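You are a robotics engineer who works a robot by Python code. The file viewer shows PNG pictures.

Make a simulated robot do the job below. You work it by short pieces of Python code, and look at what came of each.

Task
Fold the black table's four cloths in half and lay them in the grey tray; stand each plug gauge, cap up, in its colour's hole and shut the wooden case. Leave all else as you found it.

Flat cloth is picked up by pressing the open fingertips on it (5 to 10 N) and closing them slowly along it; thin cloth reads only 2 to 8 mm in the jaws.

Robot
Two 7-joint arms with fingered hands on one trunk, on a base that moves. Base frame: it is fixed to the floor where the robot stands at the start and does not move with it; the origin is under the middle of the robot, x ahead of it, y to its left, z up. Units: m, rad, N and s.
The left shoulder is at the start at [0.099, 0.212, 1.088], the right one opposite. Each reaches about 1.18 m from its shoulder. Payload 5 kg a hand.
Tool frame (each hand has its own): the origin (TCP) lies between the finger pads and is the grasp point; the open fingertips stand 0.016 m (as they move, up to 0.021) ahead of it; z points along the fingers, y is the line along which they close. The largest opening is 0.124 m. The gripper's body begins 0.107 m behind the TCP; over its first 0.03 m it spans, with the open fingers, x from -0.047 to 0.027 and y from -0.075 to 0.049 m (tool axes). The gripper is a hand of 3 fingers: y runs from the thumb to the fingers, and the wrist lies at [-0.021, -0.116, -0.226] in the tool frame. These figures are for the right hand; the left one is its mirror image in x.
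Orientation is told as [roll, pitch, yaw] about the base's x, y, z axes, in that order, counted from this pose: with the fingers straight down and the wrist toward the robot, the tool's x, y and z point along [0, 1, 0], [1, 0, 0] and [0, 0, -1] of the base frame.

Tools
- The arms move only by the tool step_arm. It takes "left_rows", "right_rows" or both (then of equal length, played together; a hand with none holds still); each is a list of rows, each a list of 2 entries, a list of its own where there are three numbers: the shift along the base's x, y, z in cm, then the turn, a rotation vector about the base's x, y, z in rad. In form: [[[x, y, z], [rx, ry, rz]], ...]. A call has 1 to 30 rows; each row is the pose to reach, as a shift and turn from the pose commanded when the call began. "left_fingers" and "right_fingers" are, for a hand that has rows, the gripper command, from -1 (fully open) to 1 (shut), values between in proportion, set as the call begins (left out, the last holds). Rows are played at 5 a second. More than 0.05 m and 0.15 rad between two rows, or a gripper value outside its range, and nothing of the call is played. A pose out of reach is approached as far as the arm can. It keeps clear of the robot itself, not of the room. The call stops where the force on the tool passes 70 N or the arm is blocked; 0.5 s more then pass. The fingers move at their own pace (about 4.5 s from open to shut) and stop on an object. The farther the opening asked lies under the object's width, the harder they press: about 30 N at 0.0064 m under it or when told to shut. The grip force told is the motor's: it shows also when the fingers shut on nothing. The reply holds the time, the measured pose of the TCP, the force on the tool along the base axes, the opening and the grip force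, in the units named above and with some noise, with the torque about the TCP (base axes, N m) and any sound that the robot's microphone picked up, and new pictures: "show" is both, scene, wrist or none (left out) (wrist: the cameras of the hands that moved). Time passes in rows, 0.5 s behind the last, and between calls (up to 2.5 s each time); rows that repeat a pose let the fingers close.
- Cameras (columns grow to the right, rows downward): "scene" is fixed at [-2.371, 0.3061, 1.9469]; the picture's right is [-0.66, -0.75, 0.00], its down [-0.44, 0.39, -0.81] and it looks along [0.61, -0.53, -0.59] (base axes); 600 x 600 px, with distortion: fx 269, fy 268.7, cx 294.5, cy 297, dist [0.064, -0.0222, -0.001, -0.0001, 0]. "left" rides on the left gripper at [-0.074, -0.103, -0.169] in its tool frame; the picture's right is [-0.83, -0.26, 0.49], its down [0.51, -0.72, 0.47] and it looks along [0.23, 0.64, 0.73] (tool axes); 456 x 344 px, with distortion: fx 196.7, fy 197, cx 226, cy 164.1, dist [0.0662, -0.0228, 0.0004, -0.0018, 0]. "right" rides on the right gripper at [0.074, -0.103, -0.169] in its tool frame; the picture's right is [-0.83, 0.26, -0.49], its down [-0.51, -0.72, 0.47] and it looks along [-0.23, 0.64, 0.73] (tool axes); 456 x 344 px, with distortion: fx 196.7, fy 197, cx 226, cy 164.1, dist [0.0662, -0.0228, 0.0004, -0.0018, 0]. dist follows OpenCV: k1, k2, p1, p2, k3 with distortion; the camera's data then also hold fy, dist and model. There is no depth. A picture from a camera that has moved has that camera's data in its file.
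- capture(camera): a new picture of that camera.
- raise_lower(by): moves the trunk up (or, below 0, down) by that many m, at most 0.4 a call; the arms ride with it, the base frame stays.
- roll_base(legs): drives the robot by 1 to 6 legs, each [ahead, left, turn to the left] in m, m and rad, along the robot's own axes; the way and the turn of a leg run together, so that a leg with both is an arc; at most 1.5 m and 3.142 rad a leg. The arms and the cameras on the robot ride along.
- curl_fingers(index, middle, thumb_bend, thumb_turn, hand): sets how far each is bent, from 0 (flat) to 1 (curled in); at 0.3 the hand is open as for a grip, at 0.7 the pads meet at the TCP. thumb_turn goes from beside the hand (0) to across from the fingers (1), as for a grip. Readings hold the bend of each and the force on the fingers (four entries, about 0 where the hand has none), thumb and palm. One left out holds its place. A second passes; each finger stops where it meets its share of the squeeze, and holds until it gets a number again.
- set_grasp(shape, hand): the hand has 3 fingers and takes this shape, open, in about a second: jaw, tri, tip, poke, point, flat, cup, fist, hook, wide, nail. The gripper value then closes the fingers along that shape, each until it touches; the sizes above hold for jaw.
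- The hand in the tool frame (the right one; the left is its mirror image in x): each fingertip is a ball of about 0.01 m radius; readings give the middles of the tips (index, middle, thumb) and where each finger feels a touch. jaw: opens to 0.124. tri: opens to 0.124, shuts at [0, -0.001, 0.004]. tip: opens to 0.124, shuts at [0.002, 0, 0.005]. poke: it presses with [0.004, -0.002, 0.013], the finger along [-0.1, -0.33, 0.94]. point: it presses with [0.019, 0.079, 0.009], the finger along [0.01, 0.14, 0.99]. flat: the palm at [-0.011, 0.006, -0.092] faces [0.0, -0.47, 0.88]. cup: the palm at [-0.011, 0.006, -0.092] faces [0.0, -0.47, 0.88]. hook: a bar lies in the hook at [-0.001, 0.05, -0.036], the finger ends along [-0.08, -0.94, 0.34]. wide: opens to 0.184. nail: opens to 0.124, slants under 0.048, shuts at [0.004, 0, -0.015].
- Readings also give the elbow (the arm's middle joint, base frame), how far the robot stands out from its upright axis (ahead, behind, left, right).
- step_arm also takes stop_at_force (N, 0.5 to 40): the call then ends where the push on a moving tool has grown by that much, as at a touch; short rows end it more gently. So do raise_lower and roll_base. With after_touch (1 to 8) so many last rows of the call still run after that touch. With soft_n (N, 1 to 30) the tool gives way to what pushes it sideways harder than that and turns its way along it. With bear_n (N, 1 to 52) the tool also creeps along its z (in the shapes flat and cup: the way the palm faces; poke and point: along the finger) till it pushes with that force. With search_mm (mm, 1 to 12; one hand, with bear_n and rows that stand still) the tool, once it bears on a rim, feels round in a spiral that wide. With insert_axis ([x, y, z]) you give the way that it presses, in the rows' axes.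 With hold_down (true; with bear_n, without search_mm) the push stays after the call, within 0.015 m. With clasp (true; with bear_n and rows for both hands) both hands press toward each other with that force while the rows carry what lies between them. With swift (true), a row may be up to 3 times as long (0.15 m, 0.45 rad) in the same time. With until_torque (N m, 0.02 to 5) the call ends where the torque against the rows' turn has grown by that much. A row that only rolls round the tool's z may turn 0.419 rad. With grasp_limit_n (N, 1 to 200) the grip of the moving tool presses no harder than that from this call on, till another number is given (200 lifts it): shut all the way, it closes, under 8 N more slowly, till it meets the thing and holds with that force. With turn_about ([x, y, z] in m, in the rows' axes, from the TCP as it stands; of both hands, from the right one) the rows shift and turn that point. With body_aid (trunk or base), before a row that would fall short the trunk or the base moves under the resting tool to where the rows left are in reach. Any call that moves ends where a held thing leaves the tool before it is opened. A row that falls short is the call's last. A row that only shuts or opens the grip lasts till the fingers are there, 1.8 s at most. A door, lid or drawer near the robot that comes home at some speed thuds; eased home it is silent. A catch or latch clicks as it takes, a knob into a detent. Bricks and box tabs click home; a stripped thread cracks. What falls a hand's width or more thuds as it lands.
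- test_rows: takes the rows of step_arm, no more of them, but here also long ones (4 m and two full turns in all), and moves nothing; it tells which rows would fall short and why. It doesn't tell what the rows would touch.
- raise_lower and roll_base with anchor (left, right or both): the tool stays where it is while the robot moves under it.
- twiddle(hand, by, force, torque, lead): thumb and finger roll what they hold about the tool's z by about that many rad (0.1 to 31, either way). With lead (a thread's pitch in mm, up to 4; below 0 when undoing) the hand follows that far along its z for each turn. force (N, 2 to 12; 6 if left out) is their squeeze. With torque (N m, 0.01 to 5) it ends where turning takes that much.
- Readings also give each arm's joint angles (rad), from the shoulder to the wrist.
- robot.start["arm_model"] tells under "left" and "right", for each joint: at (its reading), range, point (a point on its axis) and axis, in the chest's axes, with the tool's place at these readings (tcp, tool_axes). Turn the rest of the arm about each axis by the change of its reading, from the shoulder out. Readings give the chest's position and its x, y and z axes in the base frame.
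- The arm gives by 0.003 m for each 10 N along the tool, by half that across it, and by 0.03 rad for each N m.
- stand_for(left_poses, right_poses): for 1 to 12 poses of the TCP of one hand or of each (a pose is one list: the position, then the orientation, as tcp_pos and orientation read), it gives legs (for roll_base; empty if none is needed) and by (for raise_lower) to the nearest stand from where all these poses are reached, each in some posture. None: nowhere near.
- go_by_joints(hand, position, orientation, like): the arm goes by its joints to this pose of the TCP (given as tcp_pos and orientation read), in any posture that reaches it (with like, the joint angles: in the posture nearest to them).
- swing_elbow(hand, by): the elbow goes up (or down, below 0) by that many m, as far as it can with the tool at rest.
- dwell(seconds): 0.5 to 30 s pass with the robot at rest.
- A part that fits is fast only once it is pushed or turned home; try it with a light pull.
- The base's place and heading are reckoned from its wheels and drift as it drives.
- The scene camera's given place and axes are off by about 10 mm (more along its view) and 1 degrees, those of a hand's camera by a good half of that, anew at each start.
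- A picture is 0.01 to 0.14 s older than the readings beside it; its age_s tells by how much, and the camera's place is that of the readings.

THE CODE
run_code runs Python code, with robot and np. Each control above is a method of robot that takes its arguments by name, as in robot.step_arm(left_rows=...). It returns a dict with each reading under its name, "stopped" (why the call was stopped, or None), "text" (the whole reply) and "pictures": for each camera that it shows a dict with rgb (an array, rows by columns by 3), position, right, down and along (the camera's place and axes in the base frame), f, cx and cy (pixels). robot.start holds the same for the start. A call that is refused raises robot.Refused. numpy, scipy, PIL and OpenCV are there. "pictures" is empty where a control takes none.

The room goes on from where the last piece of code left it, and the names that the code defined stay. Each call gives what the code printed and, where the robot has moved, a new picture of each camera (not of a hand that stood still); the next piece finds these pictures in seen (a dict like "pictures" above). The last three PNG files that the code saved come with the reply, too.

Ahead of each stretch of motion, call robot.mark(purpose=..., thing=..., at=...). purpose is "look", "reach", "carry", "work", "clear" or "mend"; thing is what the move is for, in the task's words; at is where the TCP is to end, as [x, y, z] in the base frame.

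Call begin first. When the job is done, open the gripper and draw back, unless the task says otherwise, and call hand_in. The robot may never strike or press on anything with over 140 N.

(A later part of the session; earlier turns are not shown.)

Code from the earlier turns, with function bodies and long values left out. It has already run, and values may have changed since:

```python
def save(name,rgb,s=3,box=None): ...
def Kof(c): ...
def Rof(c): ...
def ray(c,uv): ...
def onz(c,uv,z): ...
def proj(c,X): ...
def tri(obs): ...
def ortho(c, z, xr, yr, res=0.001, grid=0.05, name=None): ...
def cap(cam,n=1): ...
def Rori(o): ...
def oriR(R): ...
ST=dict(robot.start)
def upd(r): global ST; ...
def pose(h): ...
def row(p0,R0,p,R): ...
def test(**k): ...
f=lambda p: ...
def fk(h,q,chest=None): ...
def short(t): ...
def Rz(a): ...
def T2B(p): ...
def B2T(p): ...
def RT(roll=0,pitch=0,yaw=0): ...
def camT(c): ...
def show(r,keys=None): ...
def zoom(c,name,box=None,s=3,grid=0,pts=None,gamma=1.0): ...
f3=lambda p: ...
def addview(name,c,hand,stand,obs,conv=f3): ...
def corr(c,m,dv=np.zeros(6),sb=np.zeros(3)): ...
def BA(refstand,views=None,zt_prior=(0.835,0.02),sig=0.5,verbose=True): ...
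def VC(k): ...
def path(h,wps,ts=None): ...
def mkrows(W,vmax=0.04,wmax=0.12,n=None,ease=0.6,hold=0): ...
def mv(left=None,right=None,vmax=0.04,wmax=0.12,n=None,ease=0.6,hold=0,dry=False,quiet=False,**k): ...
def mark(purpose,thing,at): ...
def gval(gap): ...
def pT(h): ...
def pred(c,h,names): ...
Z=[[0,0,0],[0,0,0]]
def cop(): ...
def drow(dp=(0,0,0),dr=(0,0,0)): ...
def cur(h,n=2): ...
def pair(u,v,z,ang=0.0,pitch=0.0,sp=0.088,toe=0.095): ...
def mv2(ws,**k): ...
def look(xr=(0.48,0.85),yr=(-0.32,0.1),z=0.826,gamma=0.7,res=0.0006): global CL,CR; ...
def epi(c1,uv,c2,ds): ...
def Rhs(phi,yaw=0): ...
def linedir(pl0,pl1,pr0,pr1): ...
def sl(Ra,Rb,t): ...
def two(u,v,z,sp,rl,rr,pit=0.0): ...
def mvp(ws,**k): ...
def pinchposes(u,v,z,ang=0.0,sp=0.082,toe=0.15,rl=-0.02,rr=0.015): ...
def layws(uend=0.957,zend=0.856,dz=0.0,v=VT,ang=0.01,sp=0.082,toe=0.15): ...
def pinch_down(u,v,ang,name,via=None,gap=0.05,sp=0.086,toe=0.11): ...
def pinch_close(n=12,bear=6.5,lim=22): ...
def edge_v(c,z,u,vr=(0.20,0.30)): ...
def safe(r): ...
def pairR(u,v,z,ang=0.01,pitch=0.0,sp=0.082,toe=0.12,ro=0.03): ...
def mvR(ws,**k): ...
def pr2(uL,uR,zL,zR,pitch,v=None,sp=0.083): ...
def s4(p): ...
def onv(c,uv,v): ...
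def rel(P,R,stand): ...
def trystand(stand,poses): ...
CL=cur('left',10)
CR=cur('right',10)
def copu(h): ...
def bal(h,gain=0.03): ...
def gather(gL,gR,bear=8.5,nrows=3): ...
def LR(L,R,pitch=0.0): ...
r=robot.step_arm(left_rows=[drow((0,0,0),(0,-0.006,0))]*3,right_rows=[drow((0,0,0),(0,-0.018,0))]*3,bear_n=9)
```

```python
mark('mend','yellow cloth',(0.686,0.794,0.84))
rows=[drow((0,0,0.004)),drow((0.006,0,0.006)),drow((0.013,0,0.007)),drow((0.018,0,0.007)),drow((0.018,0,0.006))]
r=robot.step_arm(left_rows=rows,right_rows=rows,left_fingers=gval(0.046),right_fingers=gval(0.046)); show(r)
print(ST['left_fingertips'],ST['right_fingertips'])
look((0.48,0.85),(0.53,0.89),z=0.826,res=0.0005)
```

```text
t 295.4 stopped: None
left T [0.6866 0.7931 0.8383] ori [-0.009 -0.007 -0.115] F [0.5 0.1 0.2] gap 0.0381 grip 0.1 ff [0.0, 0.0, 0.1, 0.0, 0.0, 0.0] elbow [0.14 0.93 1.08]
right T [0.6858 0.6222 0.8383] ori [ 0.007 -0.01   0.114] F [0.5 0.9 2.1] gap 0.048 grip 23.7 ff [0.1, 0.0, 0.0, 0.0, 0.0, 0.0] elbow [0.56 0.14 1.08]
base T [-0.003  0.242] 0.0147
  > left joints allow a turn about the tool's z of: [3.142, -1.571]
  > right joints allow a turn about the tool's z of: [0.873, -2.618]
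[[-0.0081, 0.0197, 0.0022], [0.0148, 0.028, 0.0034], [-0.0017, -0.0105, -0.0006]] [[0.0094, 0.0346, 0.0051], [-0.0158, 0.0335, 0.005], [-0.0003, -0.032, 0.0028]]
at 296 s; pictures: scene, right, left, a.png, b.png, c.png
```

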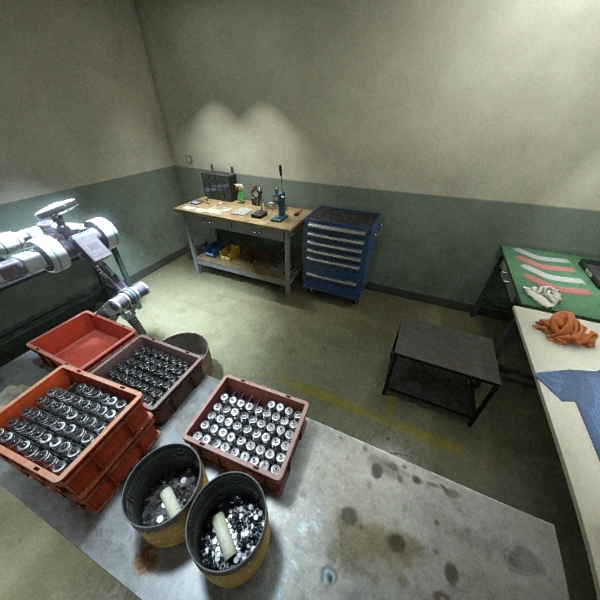

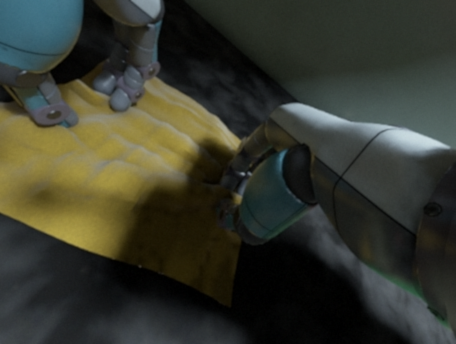

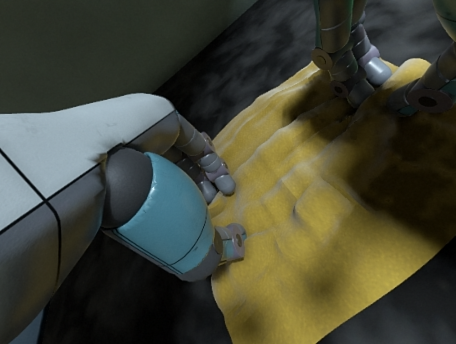

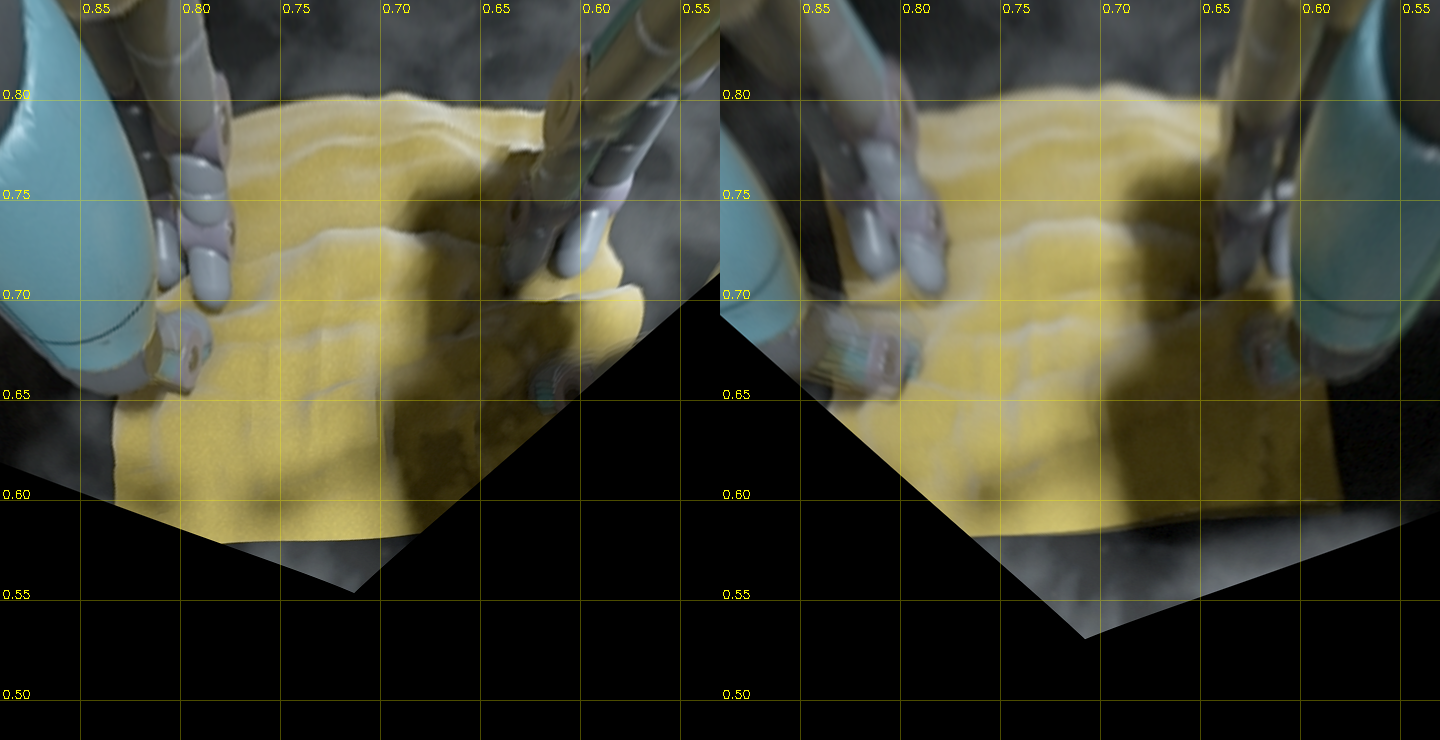

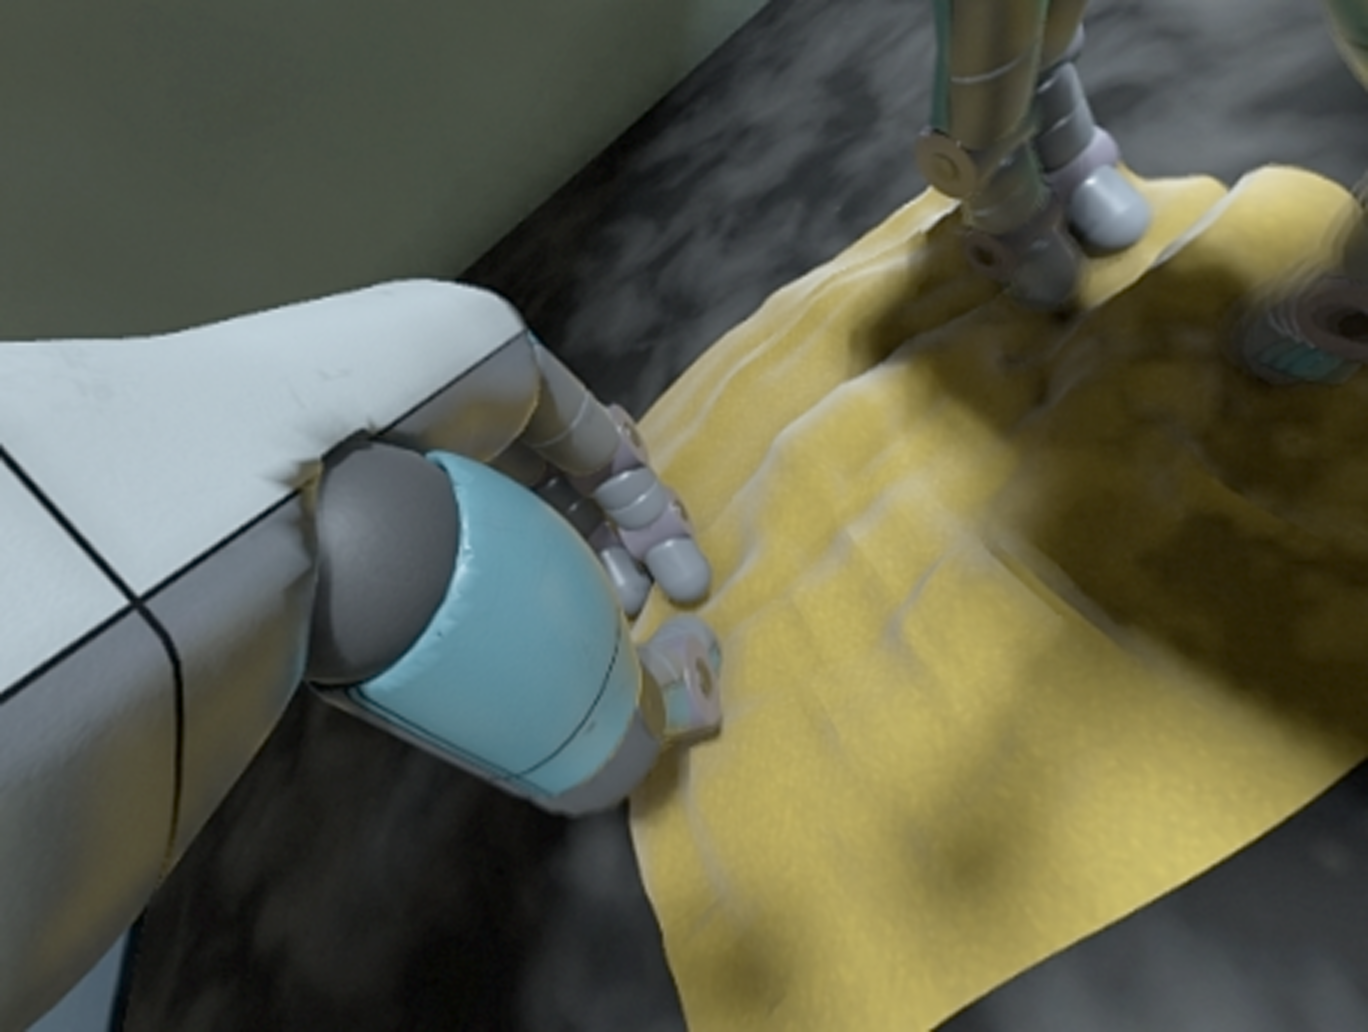

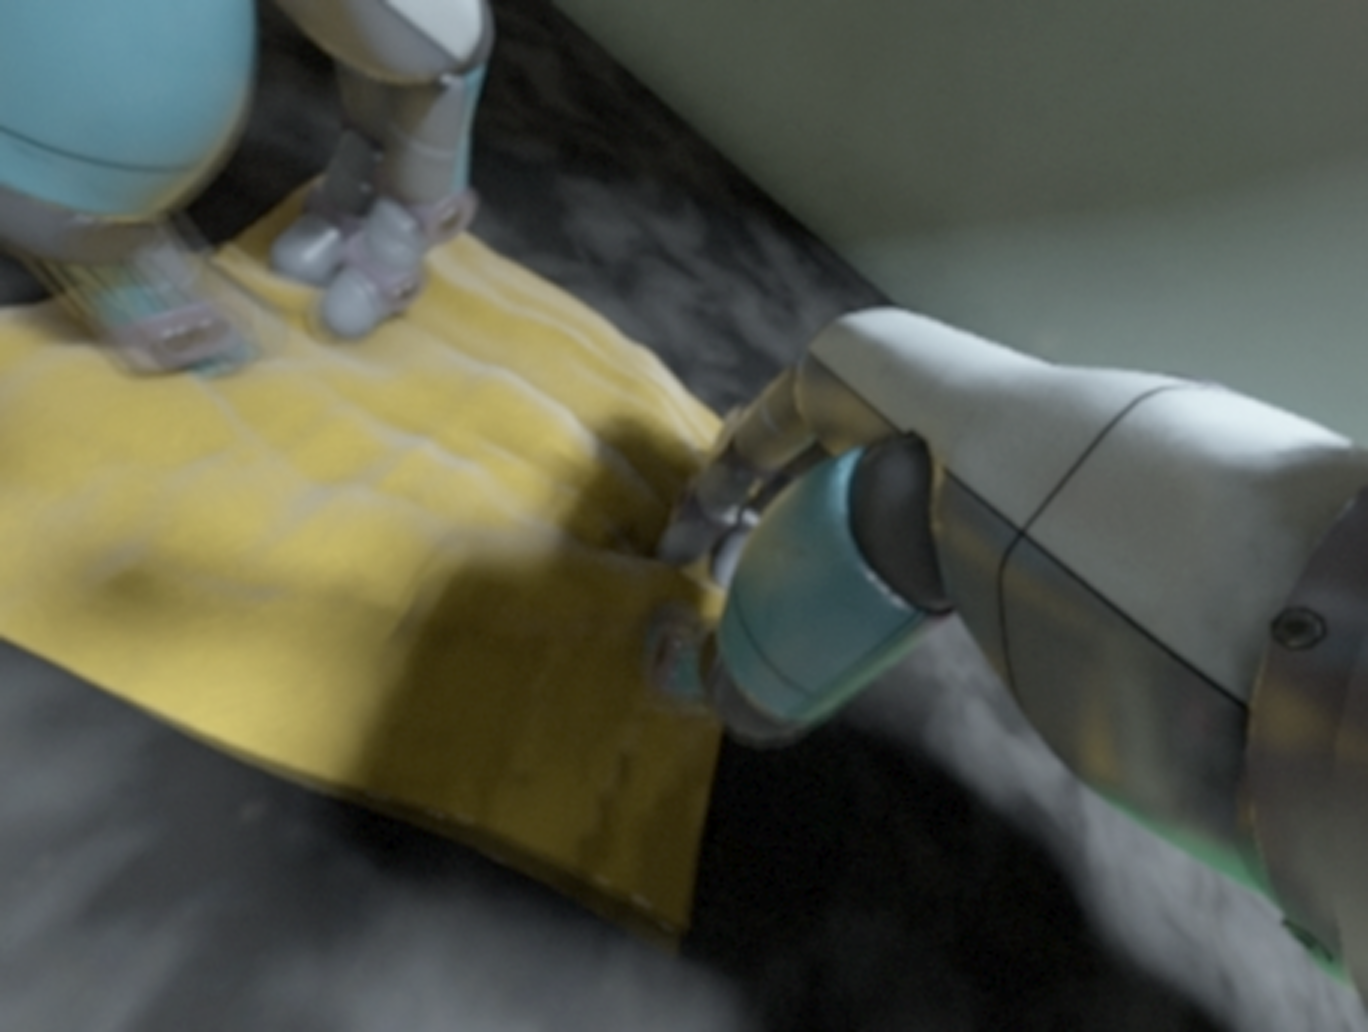

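```python
rows=[drow((0,0,0.004)),drow((0,0,0.008)),drow((0,0,0.009))]
r=robot.step_arm(left_rows=rows,right_rows=rows); show(r)
print(ST['left_fingertips'],ST['right_fingertips'])
look((0.48,0.85),(0.53,0.89),z=0.826,res=0.0005)
```

```text
t 297.8 stopped: None
left T [0.6862 0.7939 0.847 ] ori [-0.01  -0.008 -0.113] F [ 0.4  0.4 -0.1] gap 0.0467 grip 0.1 ff [0.0, 0.0, 0.0, 0.0, 0.0, 0.0] elbow [0.14 0.93 1.08]
right T [0.6857 0.6221 0.8464] ori [ 0.005 -0.01   0.114] F [-0.1  0.7 -0.4] gap 0.0435 grip 0.0 ff [0.0, 0.1, 0.0, 0.0, 0.0, 0.0] elbow [0.57 0.14 1.08]
base T [-0.003  0.242] 0.0147
  > left joints allow a turn about the tool's z of: [3.142, -1.571]
  > right joints allow a turn about the tool's z of: [0.873, -2.618]
[[-0.0079, 0.0333, 0.0047], [0.0149, 0.033, 0.0049], [-0.0001, -0.0338, 0.0026]] [[0.0082, 0.0323, 0.0052], [-0.0158, 0.0335, 0.005], [0.0004, -0.0331, 0.0022]]
at 298 s; pictures: scene, right, left, a.png, b.png, c.png
```

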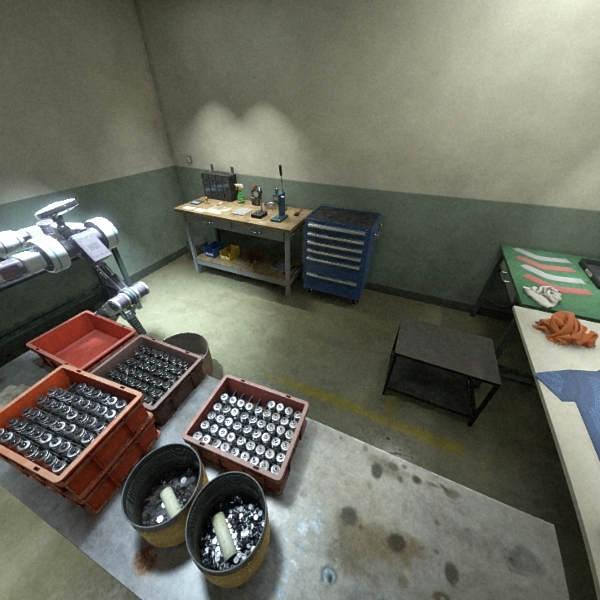

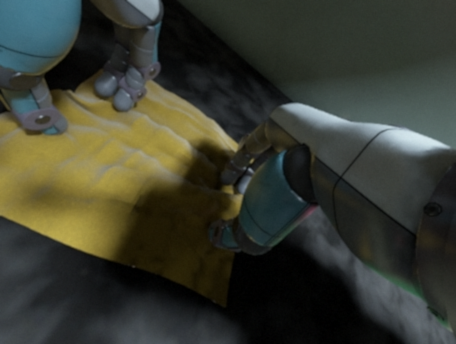

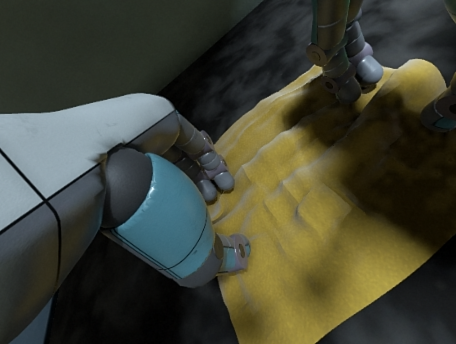

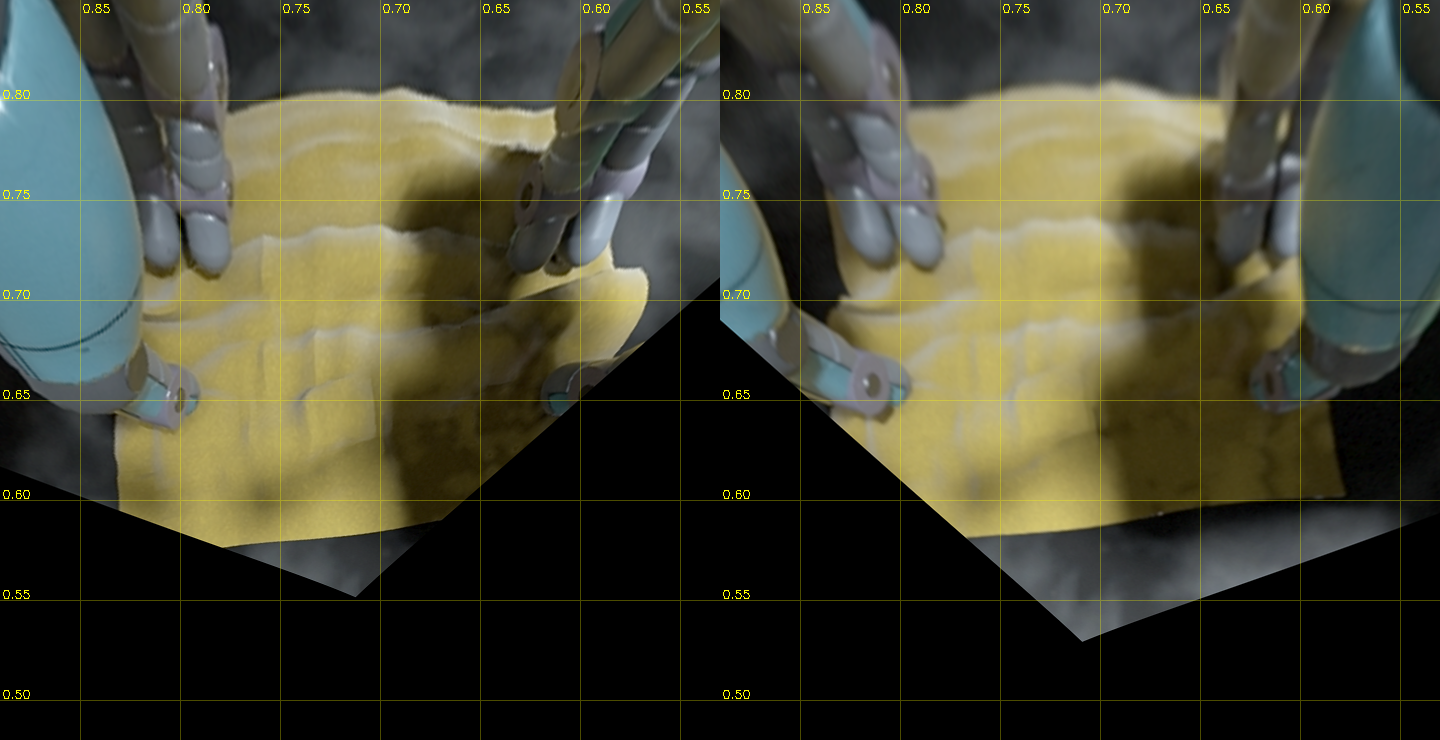

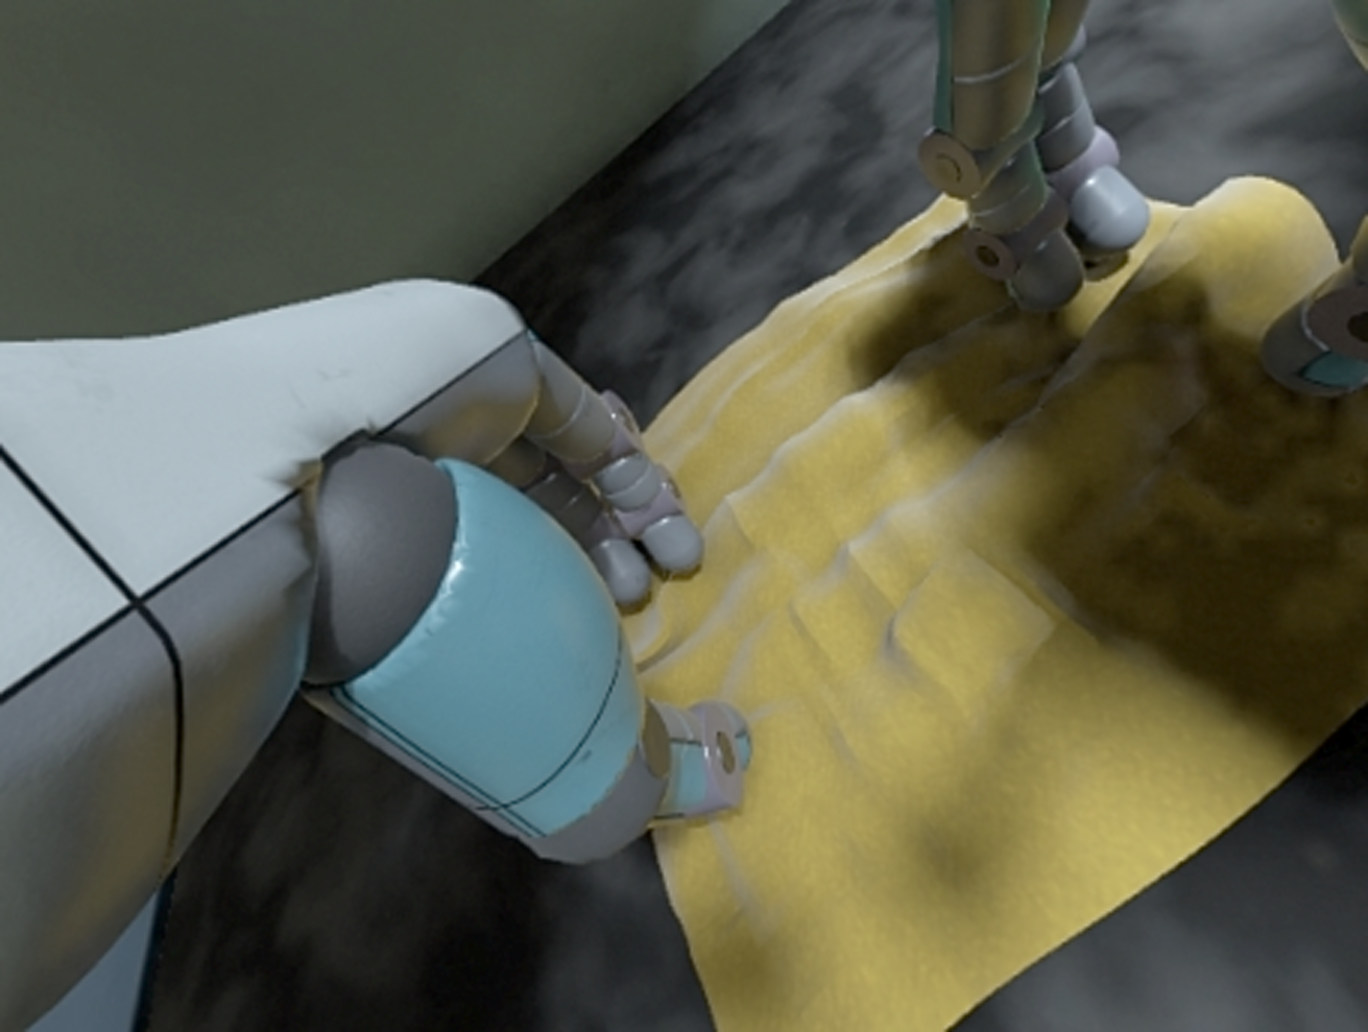

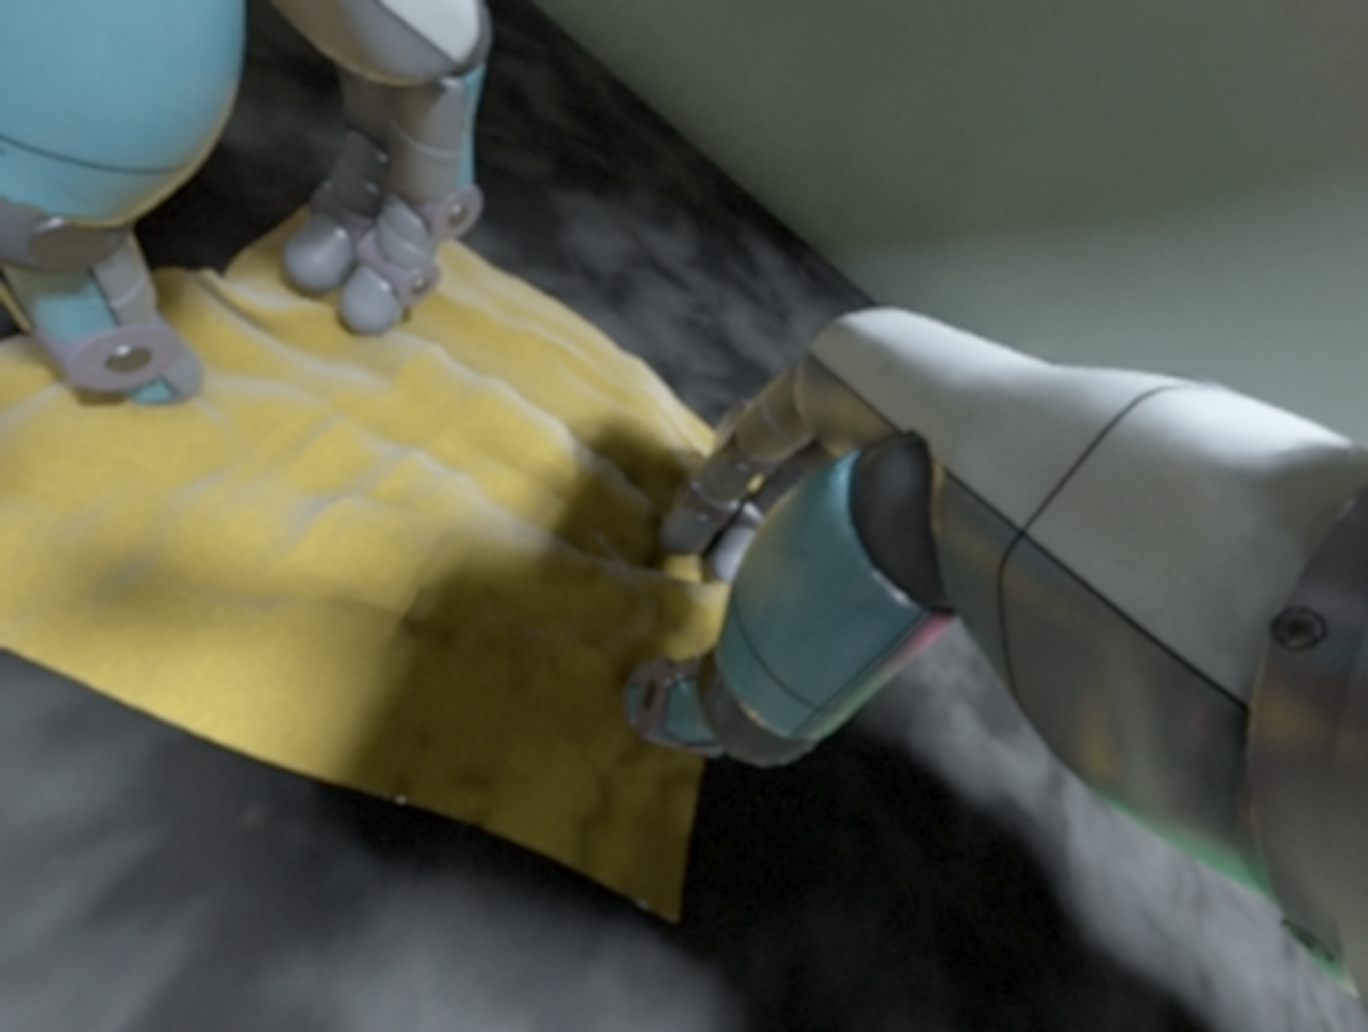

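```python
mark('work','yellow cloth',(0.686,0.794,0.84))
mv(left=[(np.array([0.685,0.792,0.842]),RT(-0.01,-0.02,-0.11))],right=[(np.array([0.697,0.624,0.841]),RT(0.005,-0.028,0.11))],n=2,left_fingers=gval(0.046),right_fingers=gval(0.038),quiet=True)
r=robot.step_arm(left_rows=[Z]*5,right_rows=[Z]*5,bear_n=8); show(r); print(copu('left'),copu('right')); print(ST['left_fingertips'],ST['right_fingertips'])
```

```text
t 300.3 stopped: None
left T [0.6849 0.7913 0.8407] ori [-0.012 -0.014 -0.104] F [0.  0.5 7. ] gap 0.0461 grip 0.1 ff [0.0, 0.1, 0.0, 0.0, 0.4, 0.1] elbow [0.14 0.93 1.08]
right T [0.6968 0.6232 0.8387] ori [ 0.01  -0.024  0.109] F [0.3 0.7 8. ] gap 0.0381 grip 0.1 ff [0.0, 0.0, 0.1, 0.0, 6.9, 0.1] elbow [0.56 0.14 1.08]
base T [-0.003  0.242] 0.0147
  > left joints allow a turn about the tool's z of: [3.142, -0.873]
  > right joints allow a turn about the tool's z of: [0.873, -2.618]
(np.float64(-0.045806348307582456), np.float64(7.0)) (np.float64(-0.026121825460536294), np.float64(8.0))
[[-0.0079, 0.0333, 0.0047], [0.0149, 0.033, 0.0049], [-0.0002, -0.0336, 0.0043]] [[0.008, 0.0278, 0.0052], [-0.0159, 0.0287, 0.0052], [-0.0009, -0.0283, 0.0026]]
at 300 s; pictures: scene, right, left
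```

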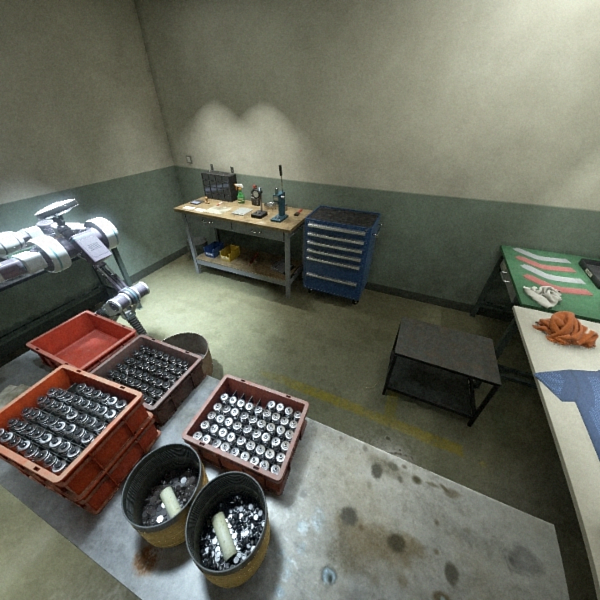

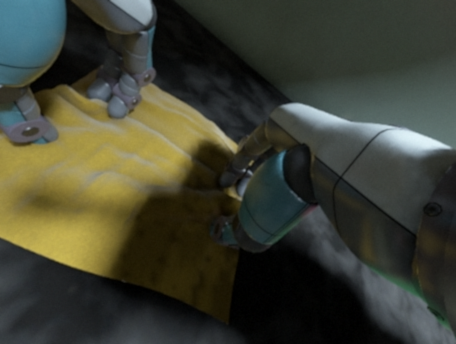

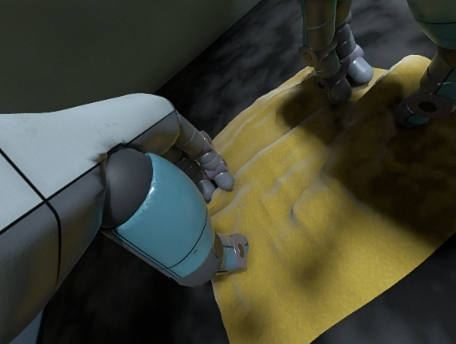

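```python
r=robot.step_arm(left_rows=[drow((0,0,0),(0,0.024,0))]*3,right_rows=[drow((0,0,0),(0,0.02,0))]*3,bear_n=8); show(r); print(copu('left'),copu('right'))
```

```text
t 301.5 stopped: None
left T [0.6853 0.7911 0.8403] ori [-0.012 -0.005 -0.104] F [0.7 0.6 7.8] gap 0.0467 grip 0.1 ff [0.0, 0.1, 0.1, 0.0, 0.0, 0.1] elbow [0.14 0.93 1.08]
right T [0.6971 0.6236 0.8385] ori [ 0.014 -0.014  0.105] F [ 1.5 -0.   8.4] gap 0.0378 grip 0.0 ff [0.1, 0.0, 0.0, 0.0, 4.3, 0.0] elbow [0.56 0.15 1.08]
base T [-0.003  0.242] 0.0147
  > left joints allow a turn about the tool's z of: [3.142, -0.873]
  > right joints allow a turn about the tool's z of: [0.873, -2.443]
(np.float64(0.017608891761175686), np.float64(7.8)) (np.float64(0.0013432344170930728), np.float64(8.4))
at 302 s; pictures: scene
```

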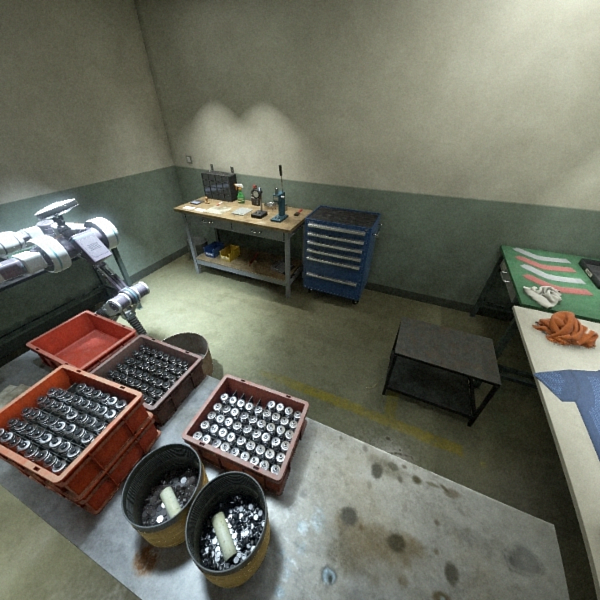

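```python
gather([0.028],[0.022],bear=8,nrows=4)
look((0.53,0.85),(0.53,0.89),z=0.826,res=0.0005)
```

```text
None | L 0.0274 16.7 [-0.013  2.9  ] [0.0133, 0.0173, -0.0046] | R 0.0203 12.8 [0.027 1.9  ] [0.0118, 0.0135, -0.0058]
at 303 s; pictures: scene, right, left, a.png, b.png, c.png
```

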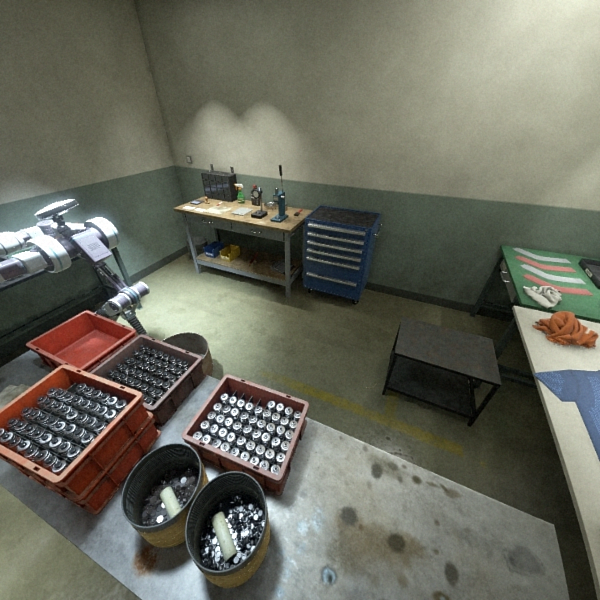

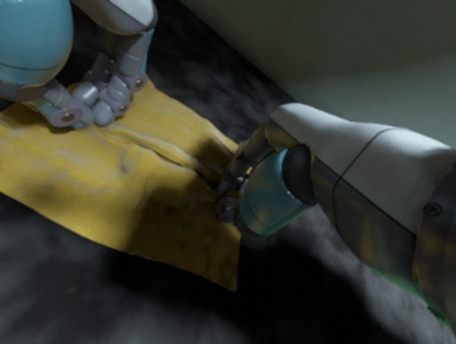

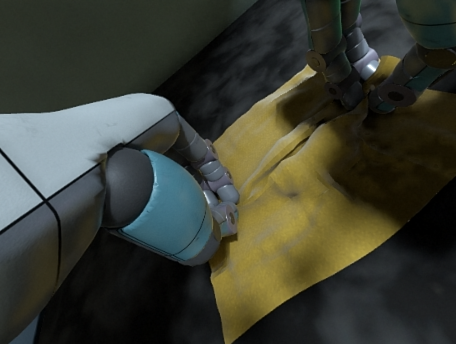

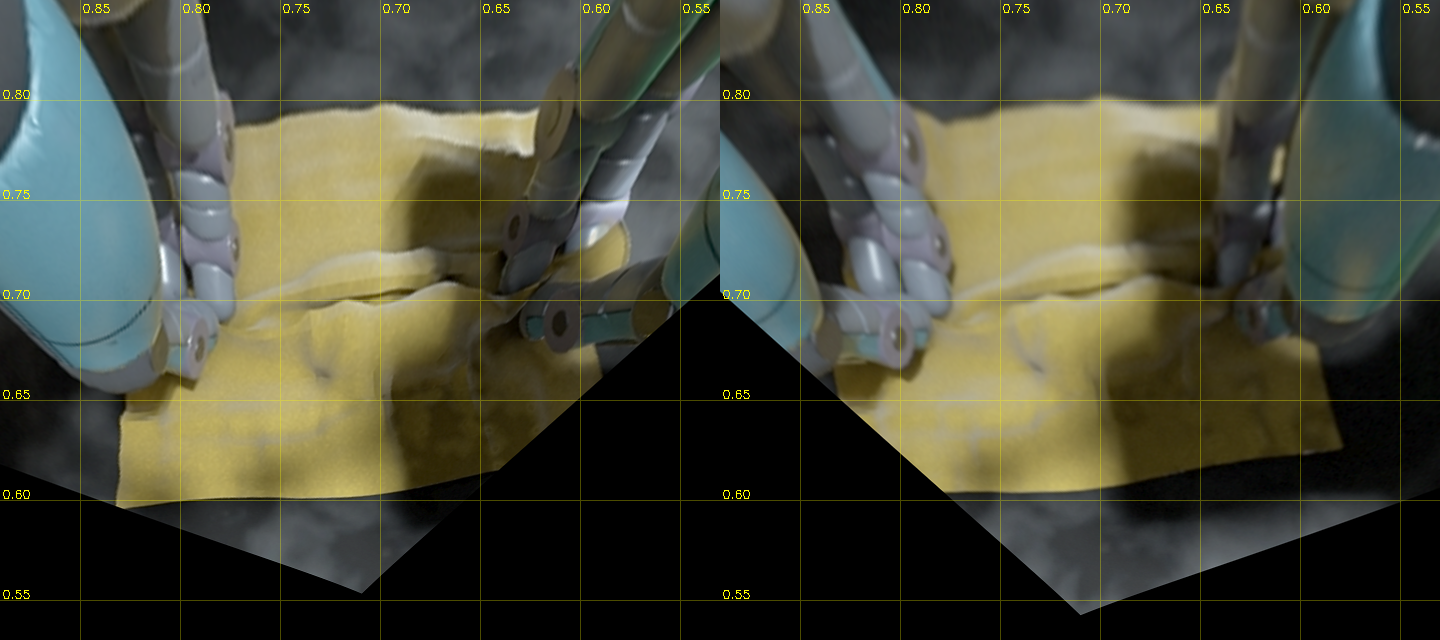

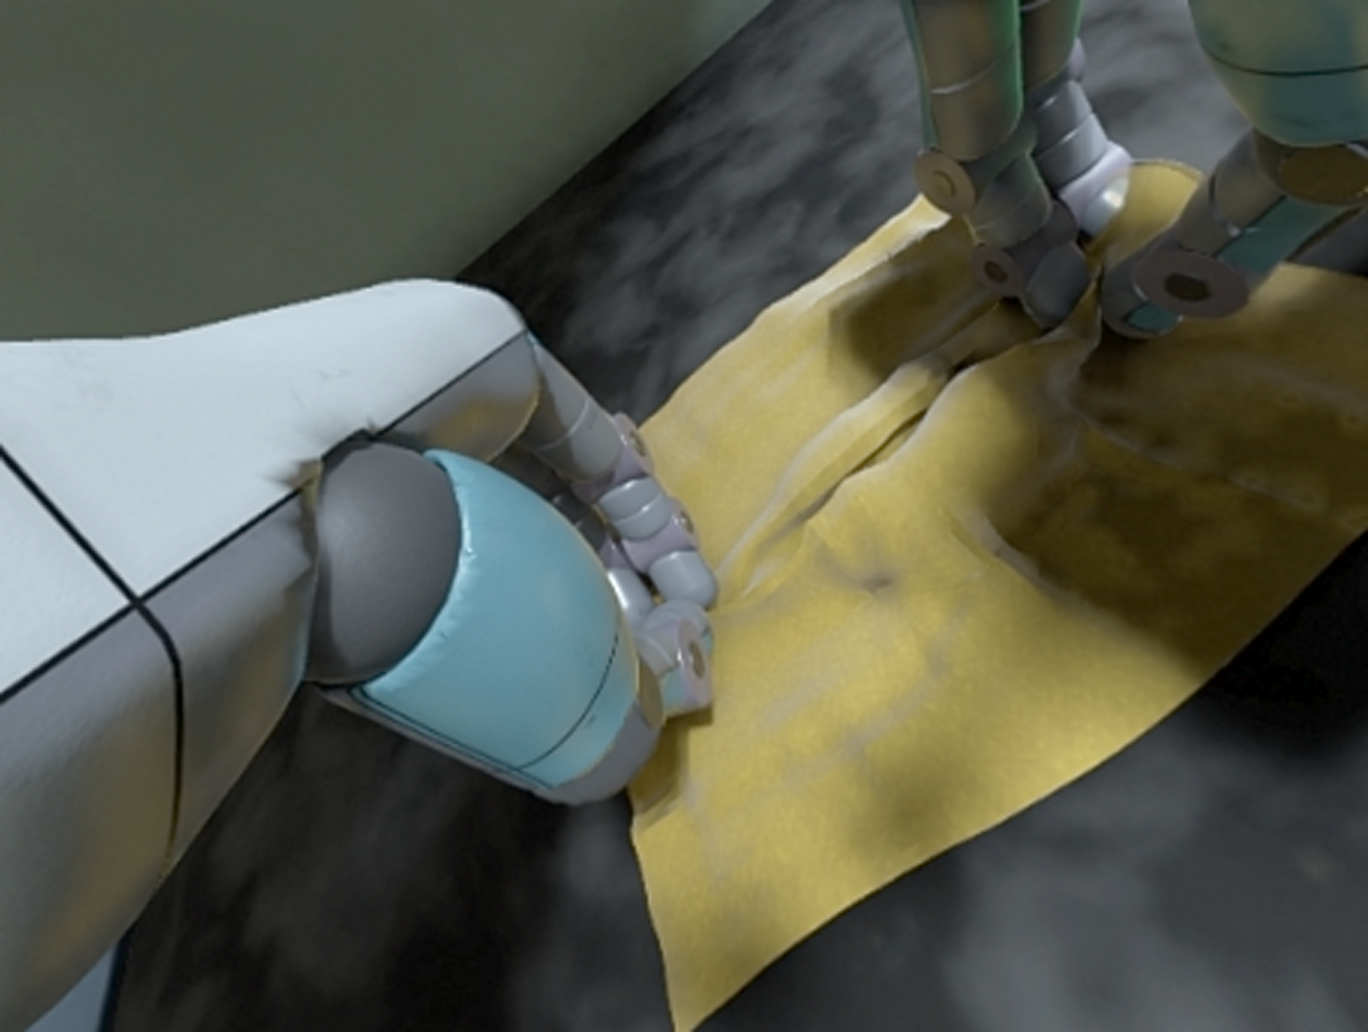

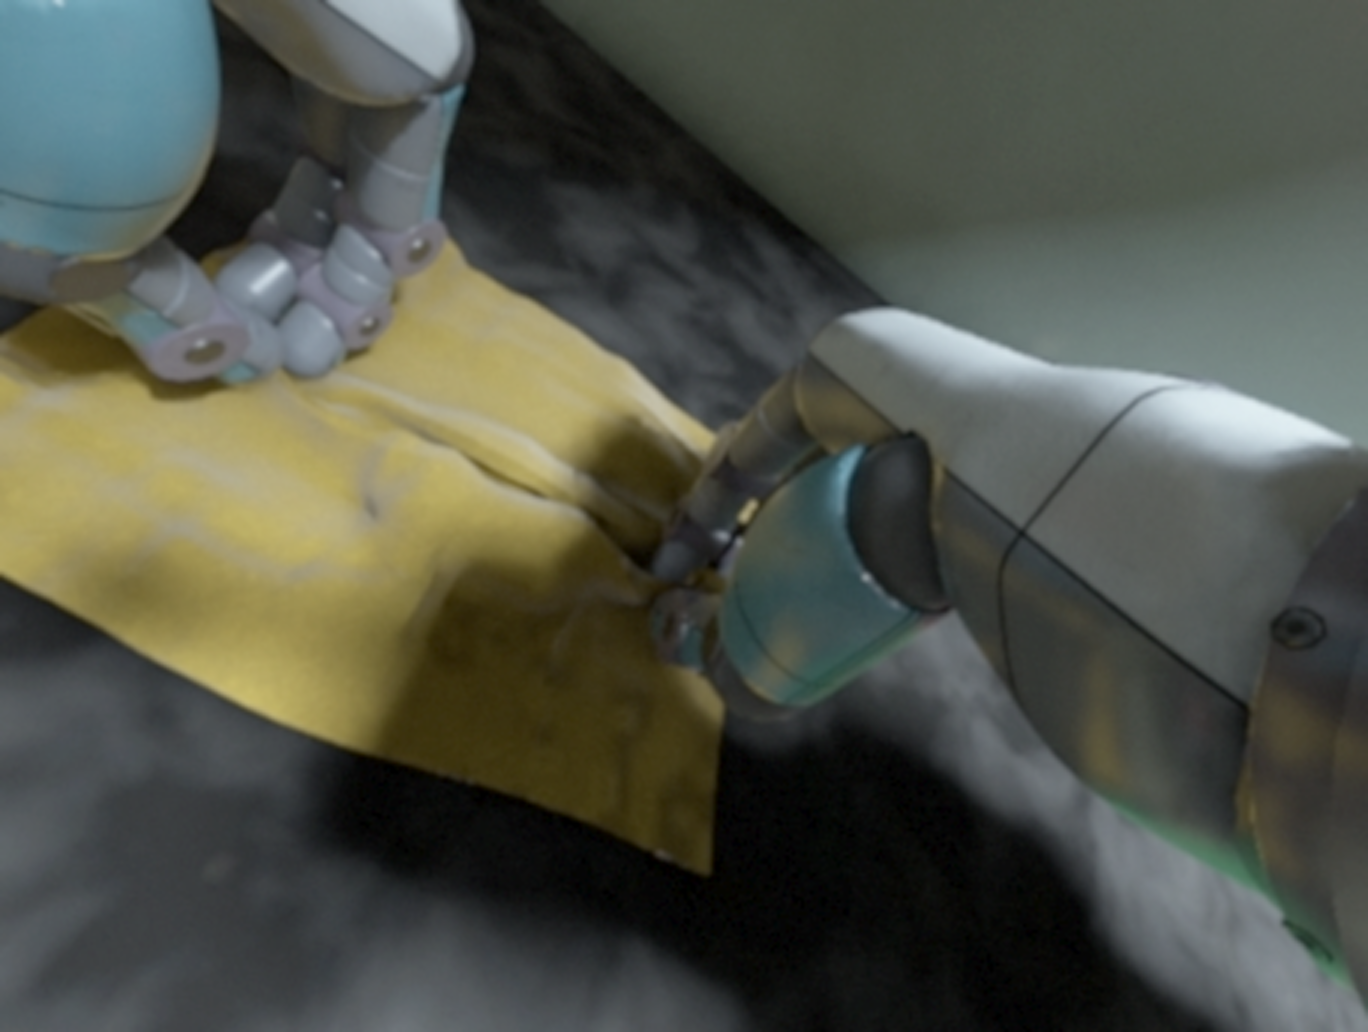

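```python
print(pT('left'),pT('right'))
rows=[drow((0,0,z)) for z in np.linspace(0.0003,0.0018,7)]
r=robot.step_arm(left_rows=rows,right_rows=rows,left_fingers=1,right_fingers=1,grasp_limit_n=15); show(r)
print(ST['left_fingertips'],ST['right_fingertips'])
mark('carry','yellow cloth',(0.685,0.79,0.92))
rl=[drow((0,-0.002*k/6,z)) for k,z in enumerate([0.002,0.005,0.009,0.013,0.017,0.02],1)]; rr=[drow((0,0.002*k/6,z)) for k,z in enumerate([0.002,0.005,0.009,0.013,0.017,0.02],1)]
r=robot.step_arm(left_rows=rl,right_rows=rr); show(r); safe(r)
print(ST['left_fingertips'],ST['right_fingertips'])
look((0.53,0.85),(0.53,0.89),z=0.826,res=0.0005)
```

```text
[0.68597103 0.79078667 0.8369    ] [0.69728712 0.62386502 0.8353    ]
t 311.2 stopped: None
left T [0.6851 0.7914 0.8399] ori [-0.012 -0.009 -0.103] F [1.9 0.3 4.5] gap 0.0042 grip 14.9 ff [0.0, 0.0, 0.0, 0.0, 0.0, 0.1] elbow [0.14 0.93 1.08]
right T [0.6963 0.6238 0.8385] ori [ 0.012 -0.007  0.109] F [-0.4  0.8  5.5] gap 0.0235 grip 0.1 ff [0.1, 0.1, 0.0, 0.1, 3.7, 0.0] elbow [0.56 0.15 1.08]
base T [-0.003  0.242] 0.0147
  > left joints allow a turn about the tool's z of: [3.142, -0.873]
  > right joints allow a turn about the tool's z of: [0.873, -2.443]
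[[-0.0089, 0.0114, 0.0051], [0.0151, 0.0084, 0.0028], [-0.0014, -0.007, 0.002]] [[0.0078, 0.0205, 0.0037], [-0.0149, 0.0215, 0.0054], [0.0002, -0.0232, 0.0042]]
t 312.2 stopped: stopped in row 4 (right hand): the held thing left the tool; the commanded pose is now the measured one
left T [0.6855 0.7901 0.8487] ori [-0.012 -0.005 -0.104] F [0.4 0.2 0. ] gap 0.0038 grip 15.2 ff [0.0, 0.1, 0.1, 0.1, 0.0, 0.1] elbow [0.14 0.93 1.08]
right T [0.6969 0.6252 0.8472] ori [ 0.009 -0.01   0.109] F [-0.2  0.8 -0.3] gap 0.0226 grip 0.1 ff [0.0, 0.0, 0.0, 0.1, 0.0, 0.0] elbow [0.56 0.15 1.08]
base T [-0.003  0.242] 0.0147
  > left joints allow a turn about the tool's z of: [3.142, -0.873]
  > right joints allow a turn about the tool's z of: [0.873, -2.443]
  > stopped in row 4 (right hand): the held thing left the tool; the commanded pose is now the measured one
t 312.6 stopped: None
left T [0.6856 0.7902 0.8487] ori [-0.014 -0.005 -0.104] F [ 0.4  0.3 -0.1] gap 0.0038 grip 14.7 ff [0.0, 0.0, 0.0, 0.1, 0.0, 0.1] elbow [0.14 0.93 1.08]
right T [0.6969 0.6256 0.8471] ori [ 0.009 -0.01   0.107] F [ 0.2  0.6 -0.5] gap 0.0226 grip 0.0 ff [0.0, 0.0, 0.0, 0.0, 0.1, 0.0] elbow [0.56 0.15 1.08]
base T [-0.003  0.242] 0.0147
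  > left joints allow a turn about the tool's z of: [3.142, -0.873]
  > right joints allow a turn about the tool's z of: [0.873, -2.443]
[[-0.0096, 0.01, 0.0039], [0.015, 0.0062, 0.0032], [-0.0014, -0.007, 0.002]] [[0.0078, 0.0205, 0.0037], [-0.0149, 0.0215, 0.0054], [0.0, -0.022, 0.0043]]
at 313 s; pictures: scene, right, left, a.png, b.png, c.png
```

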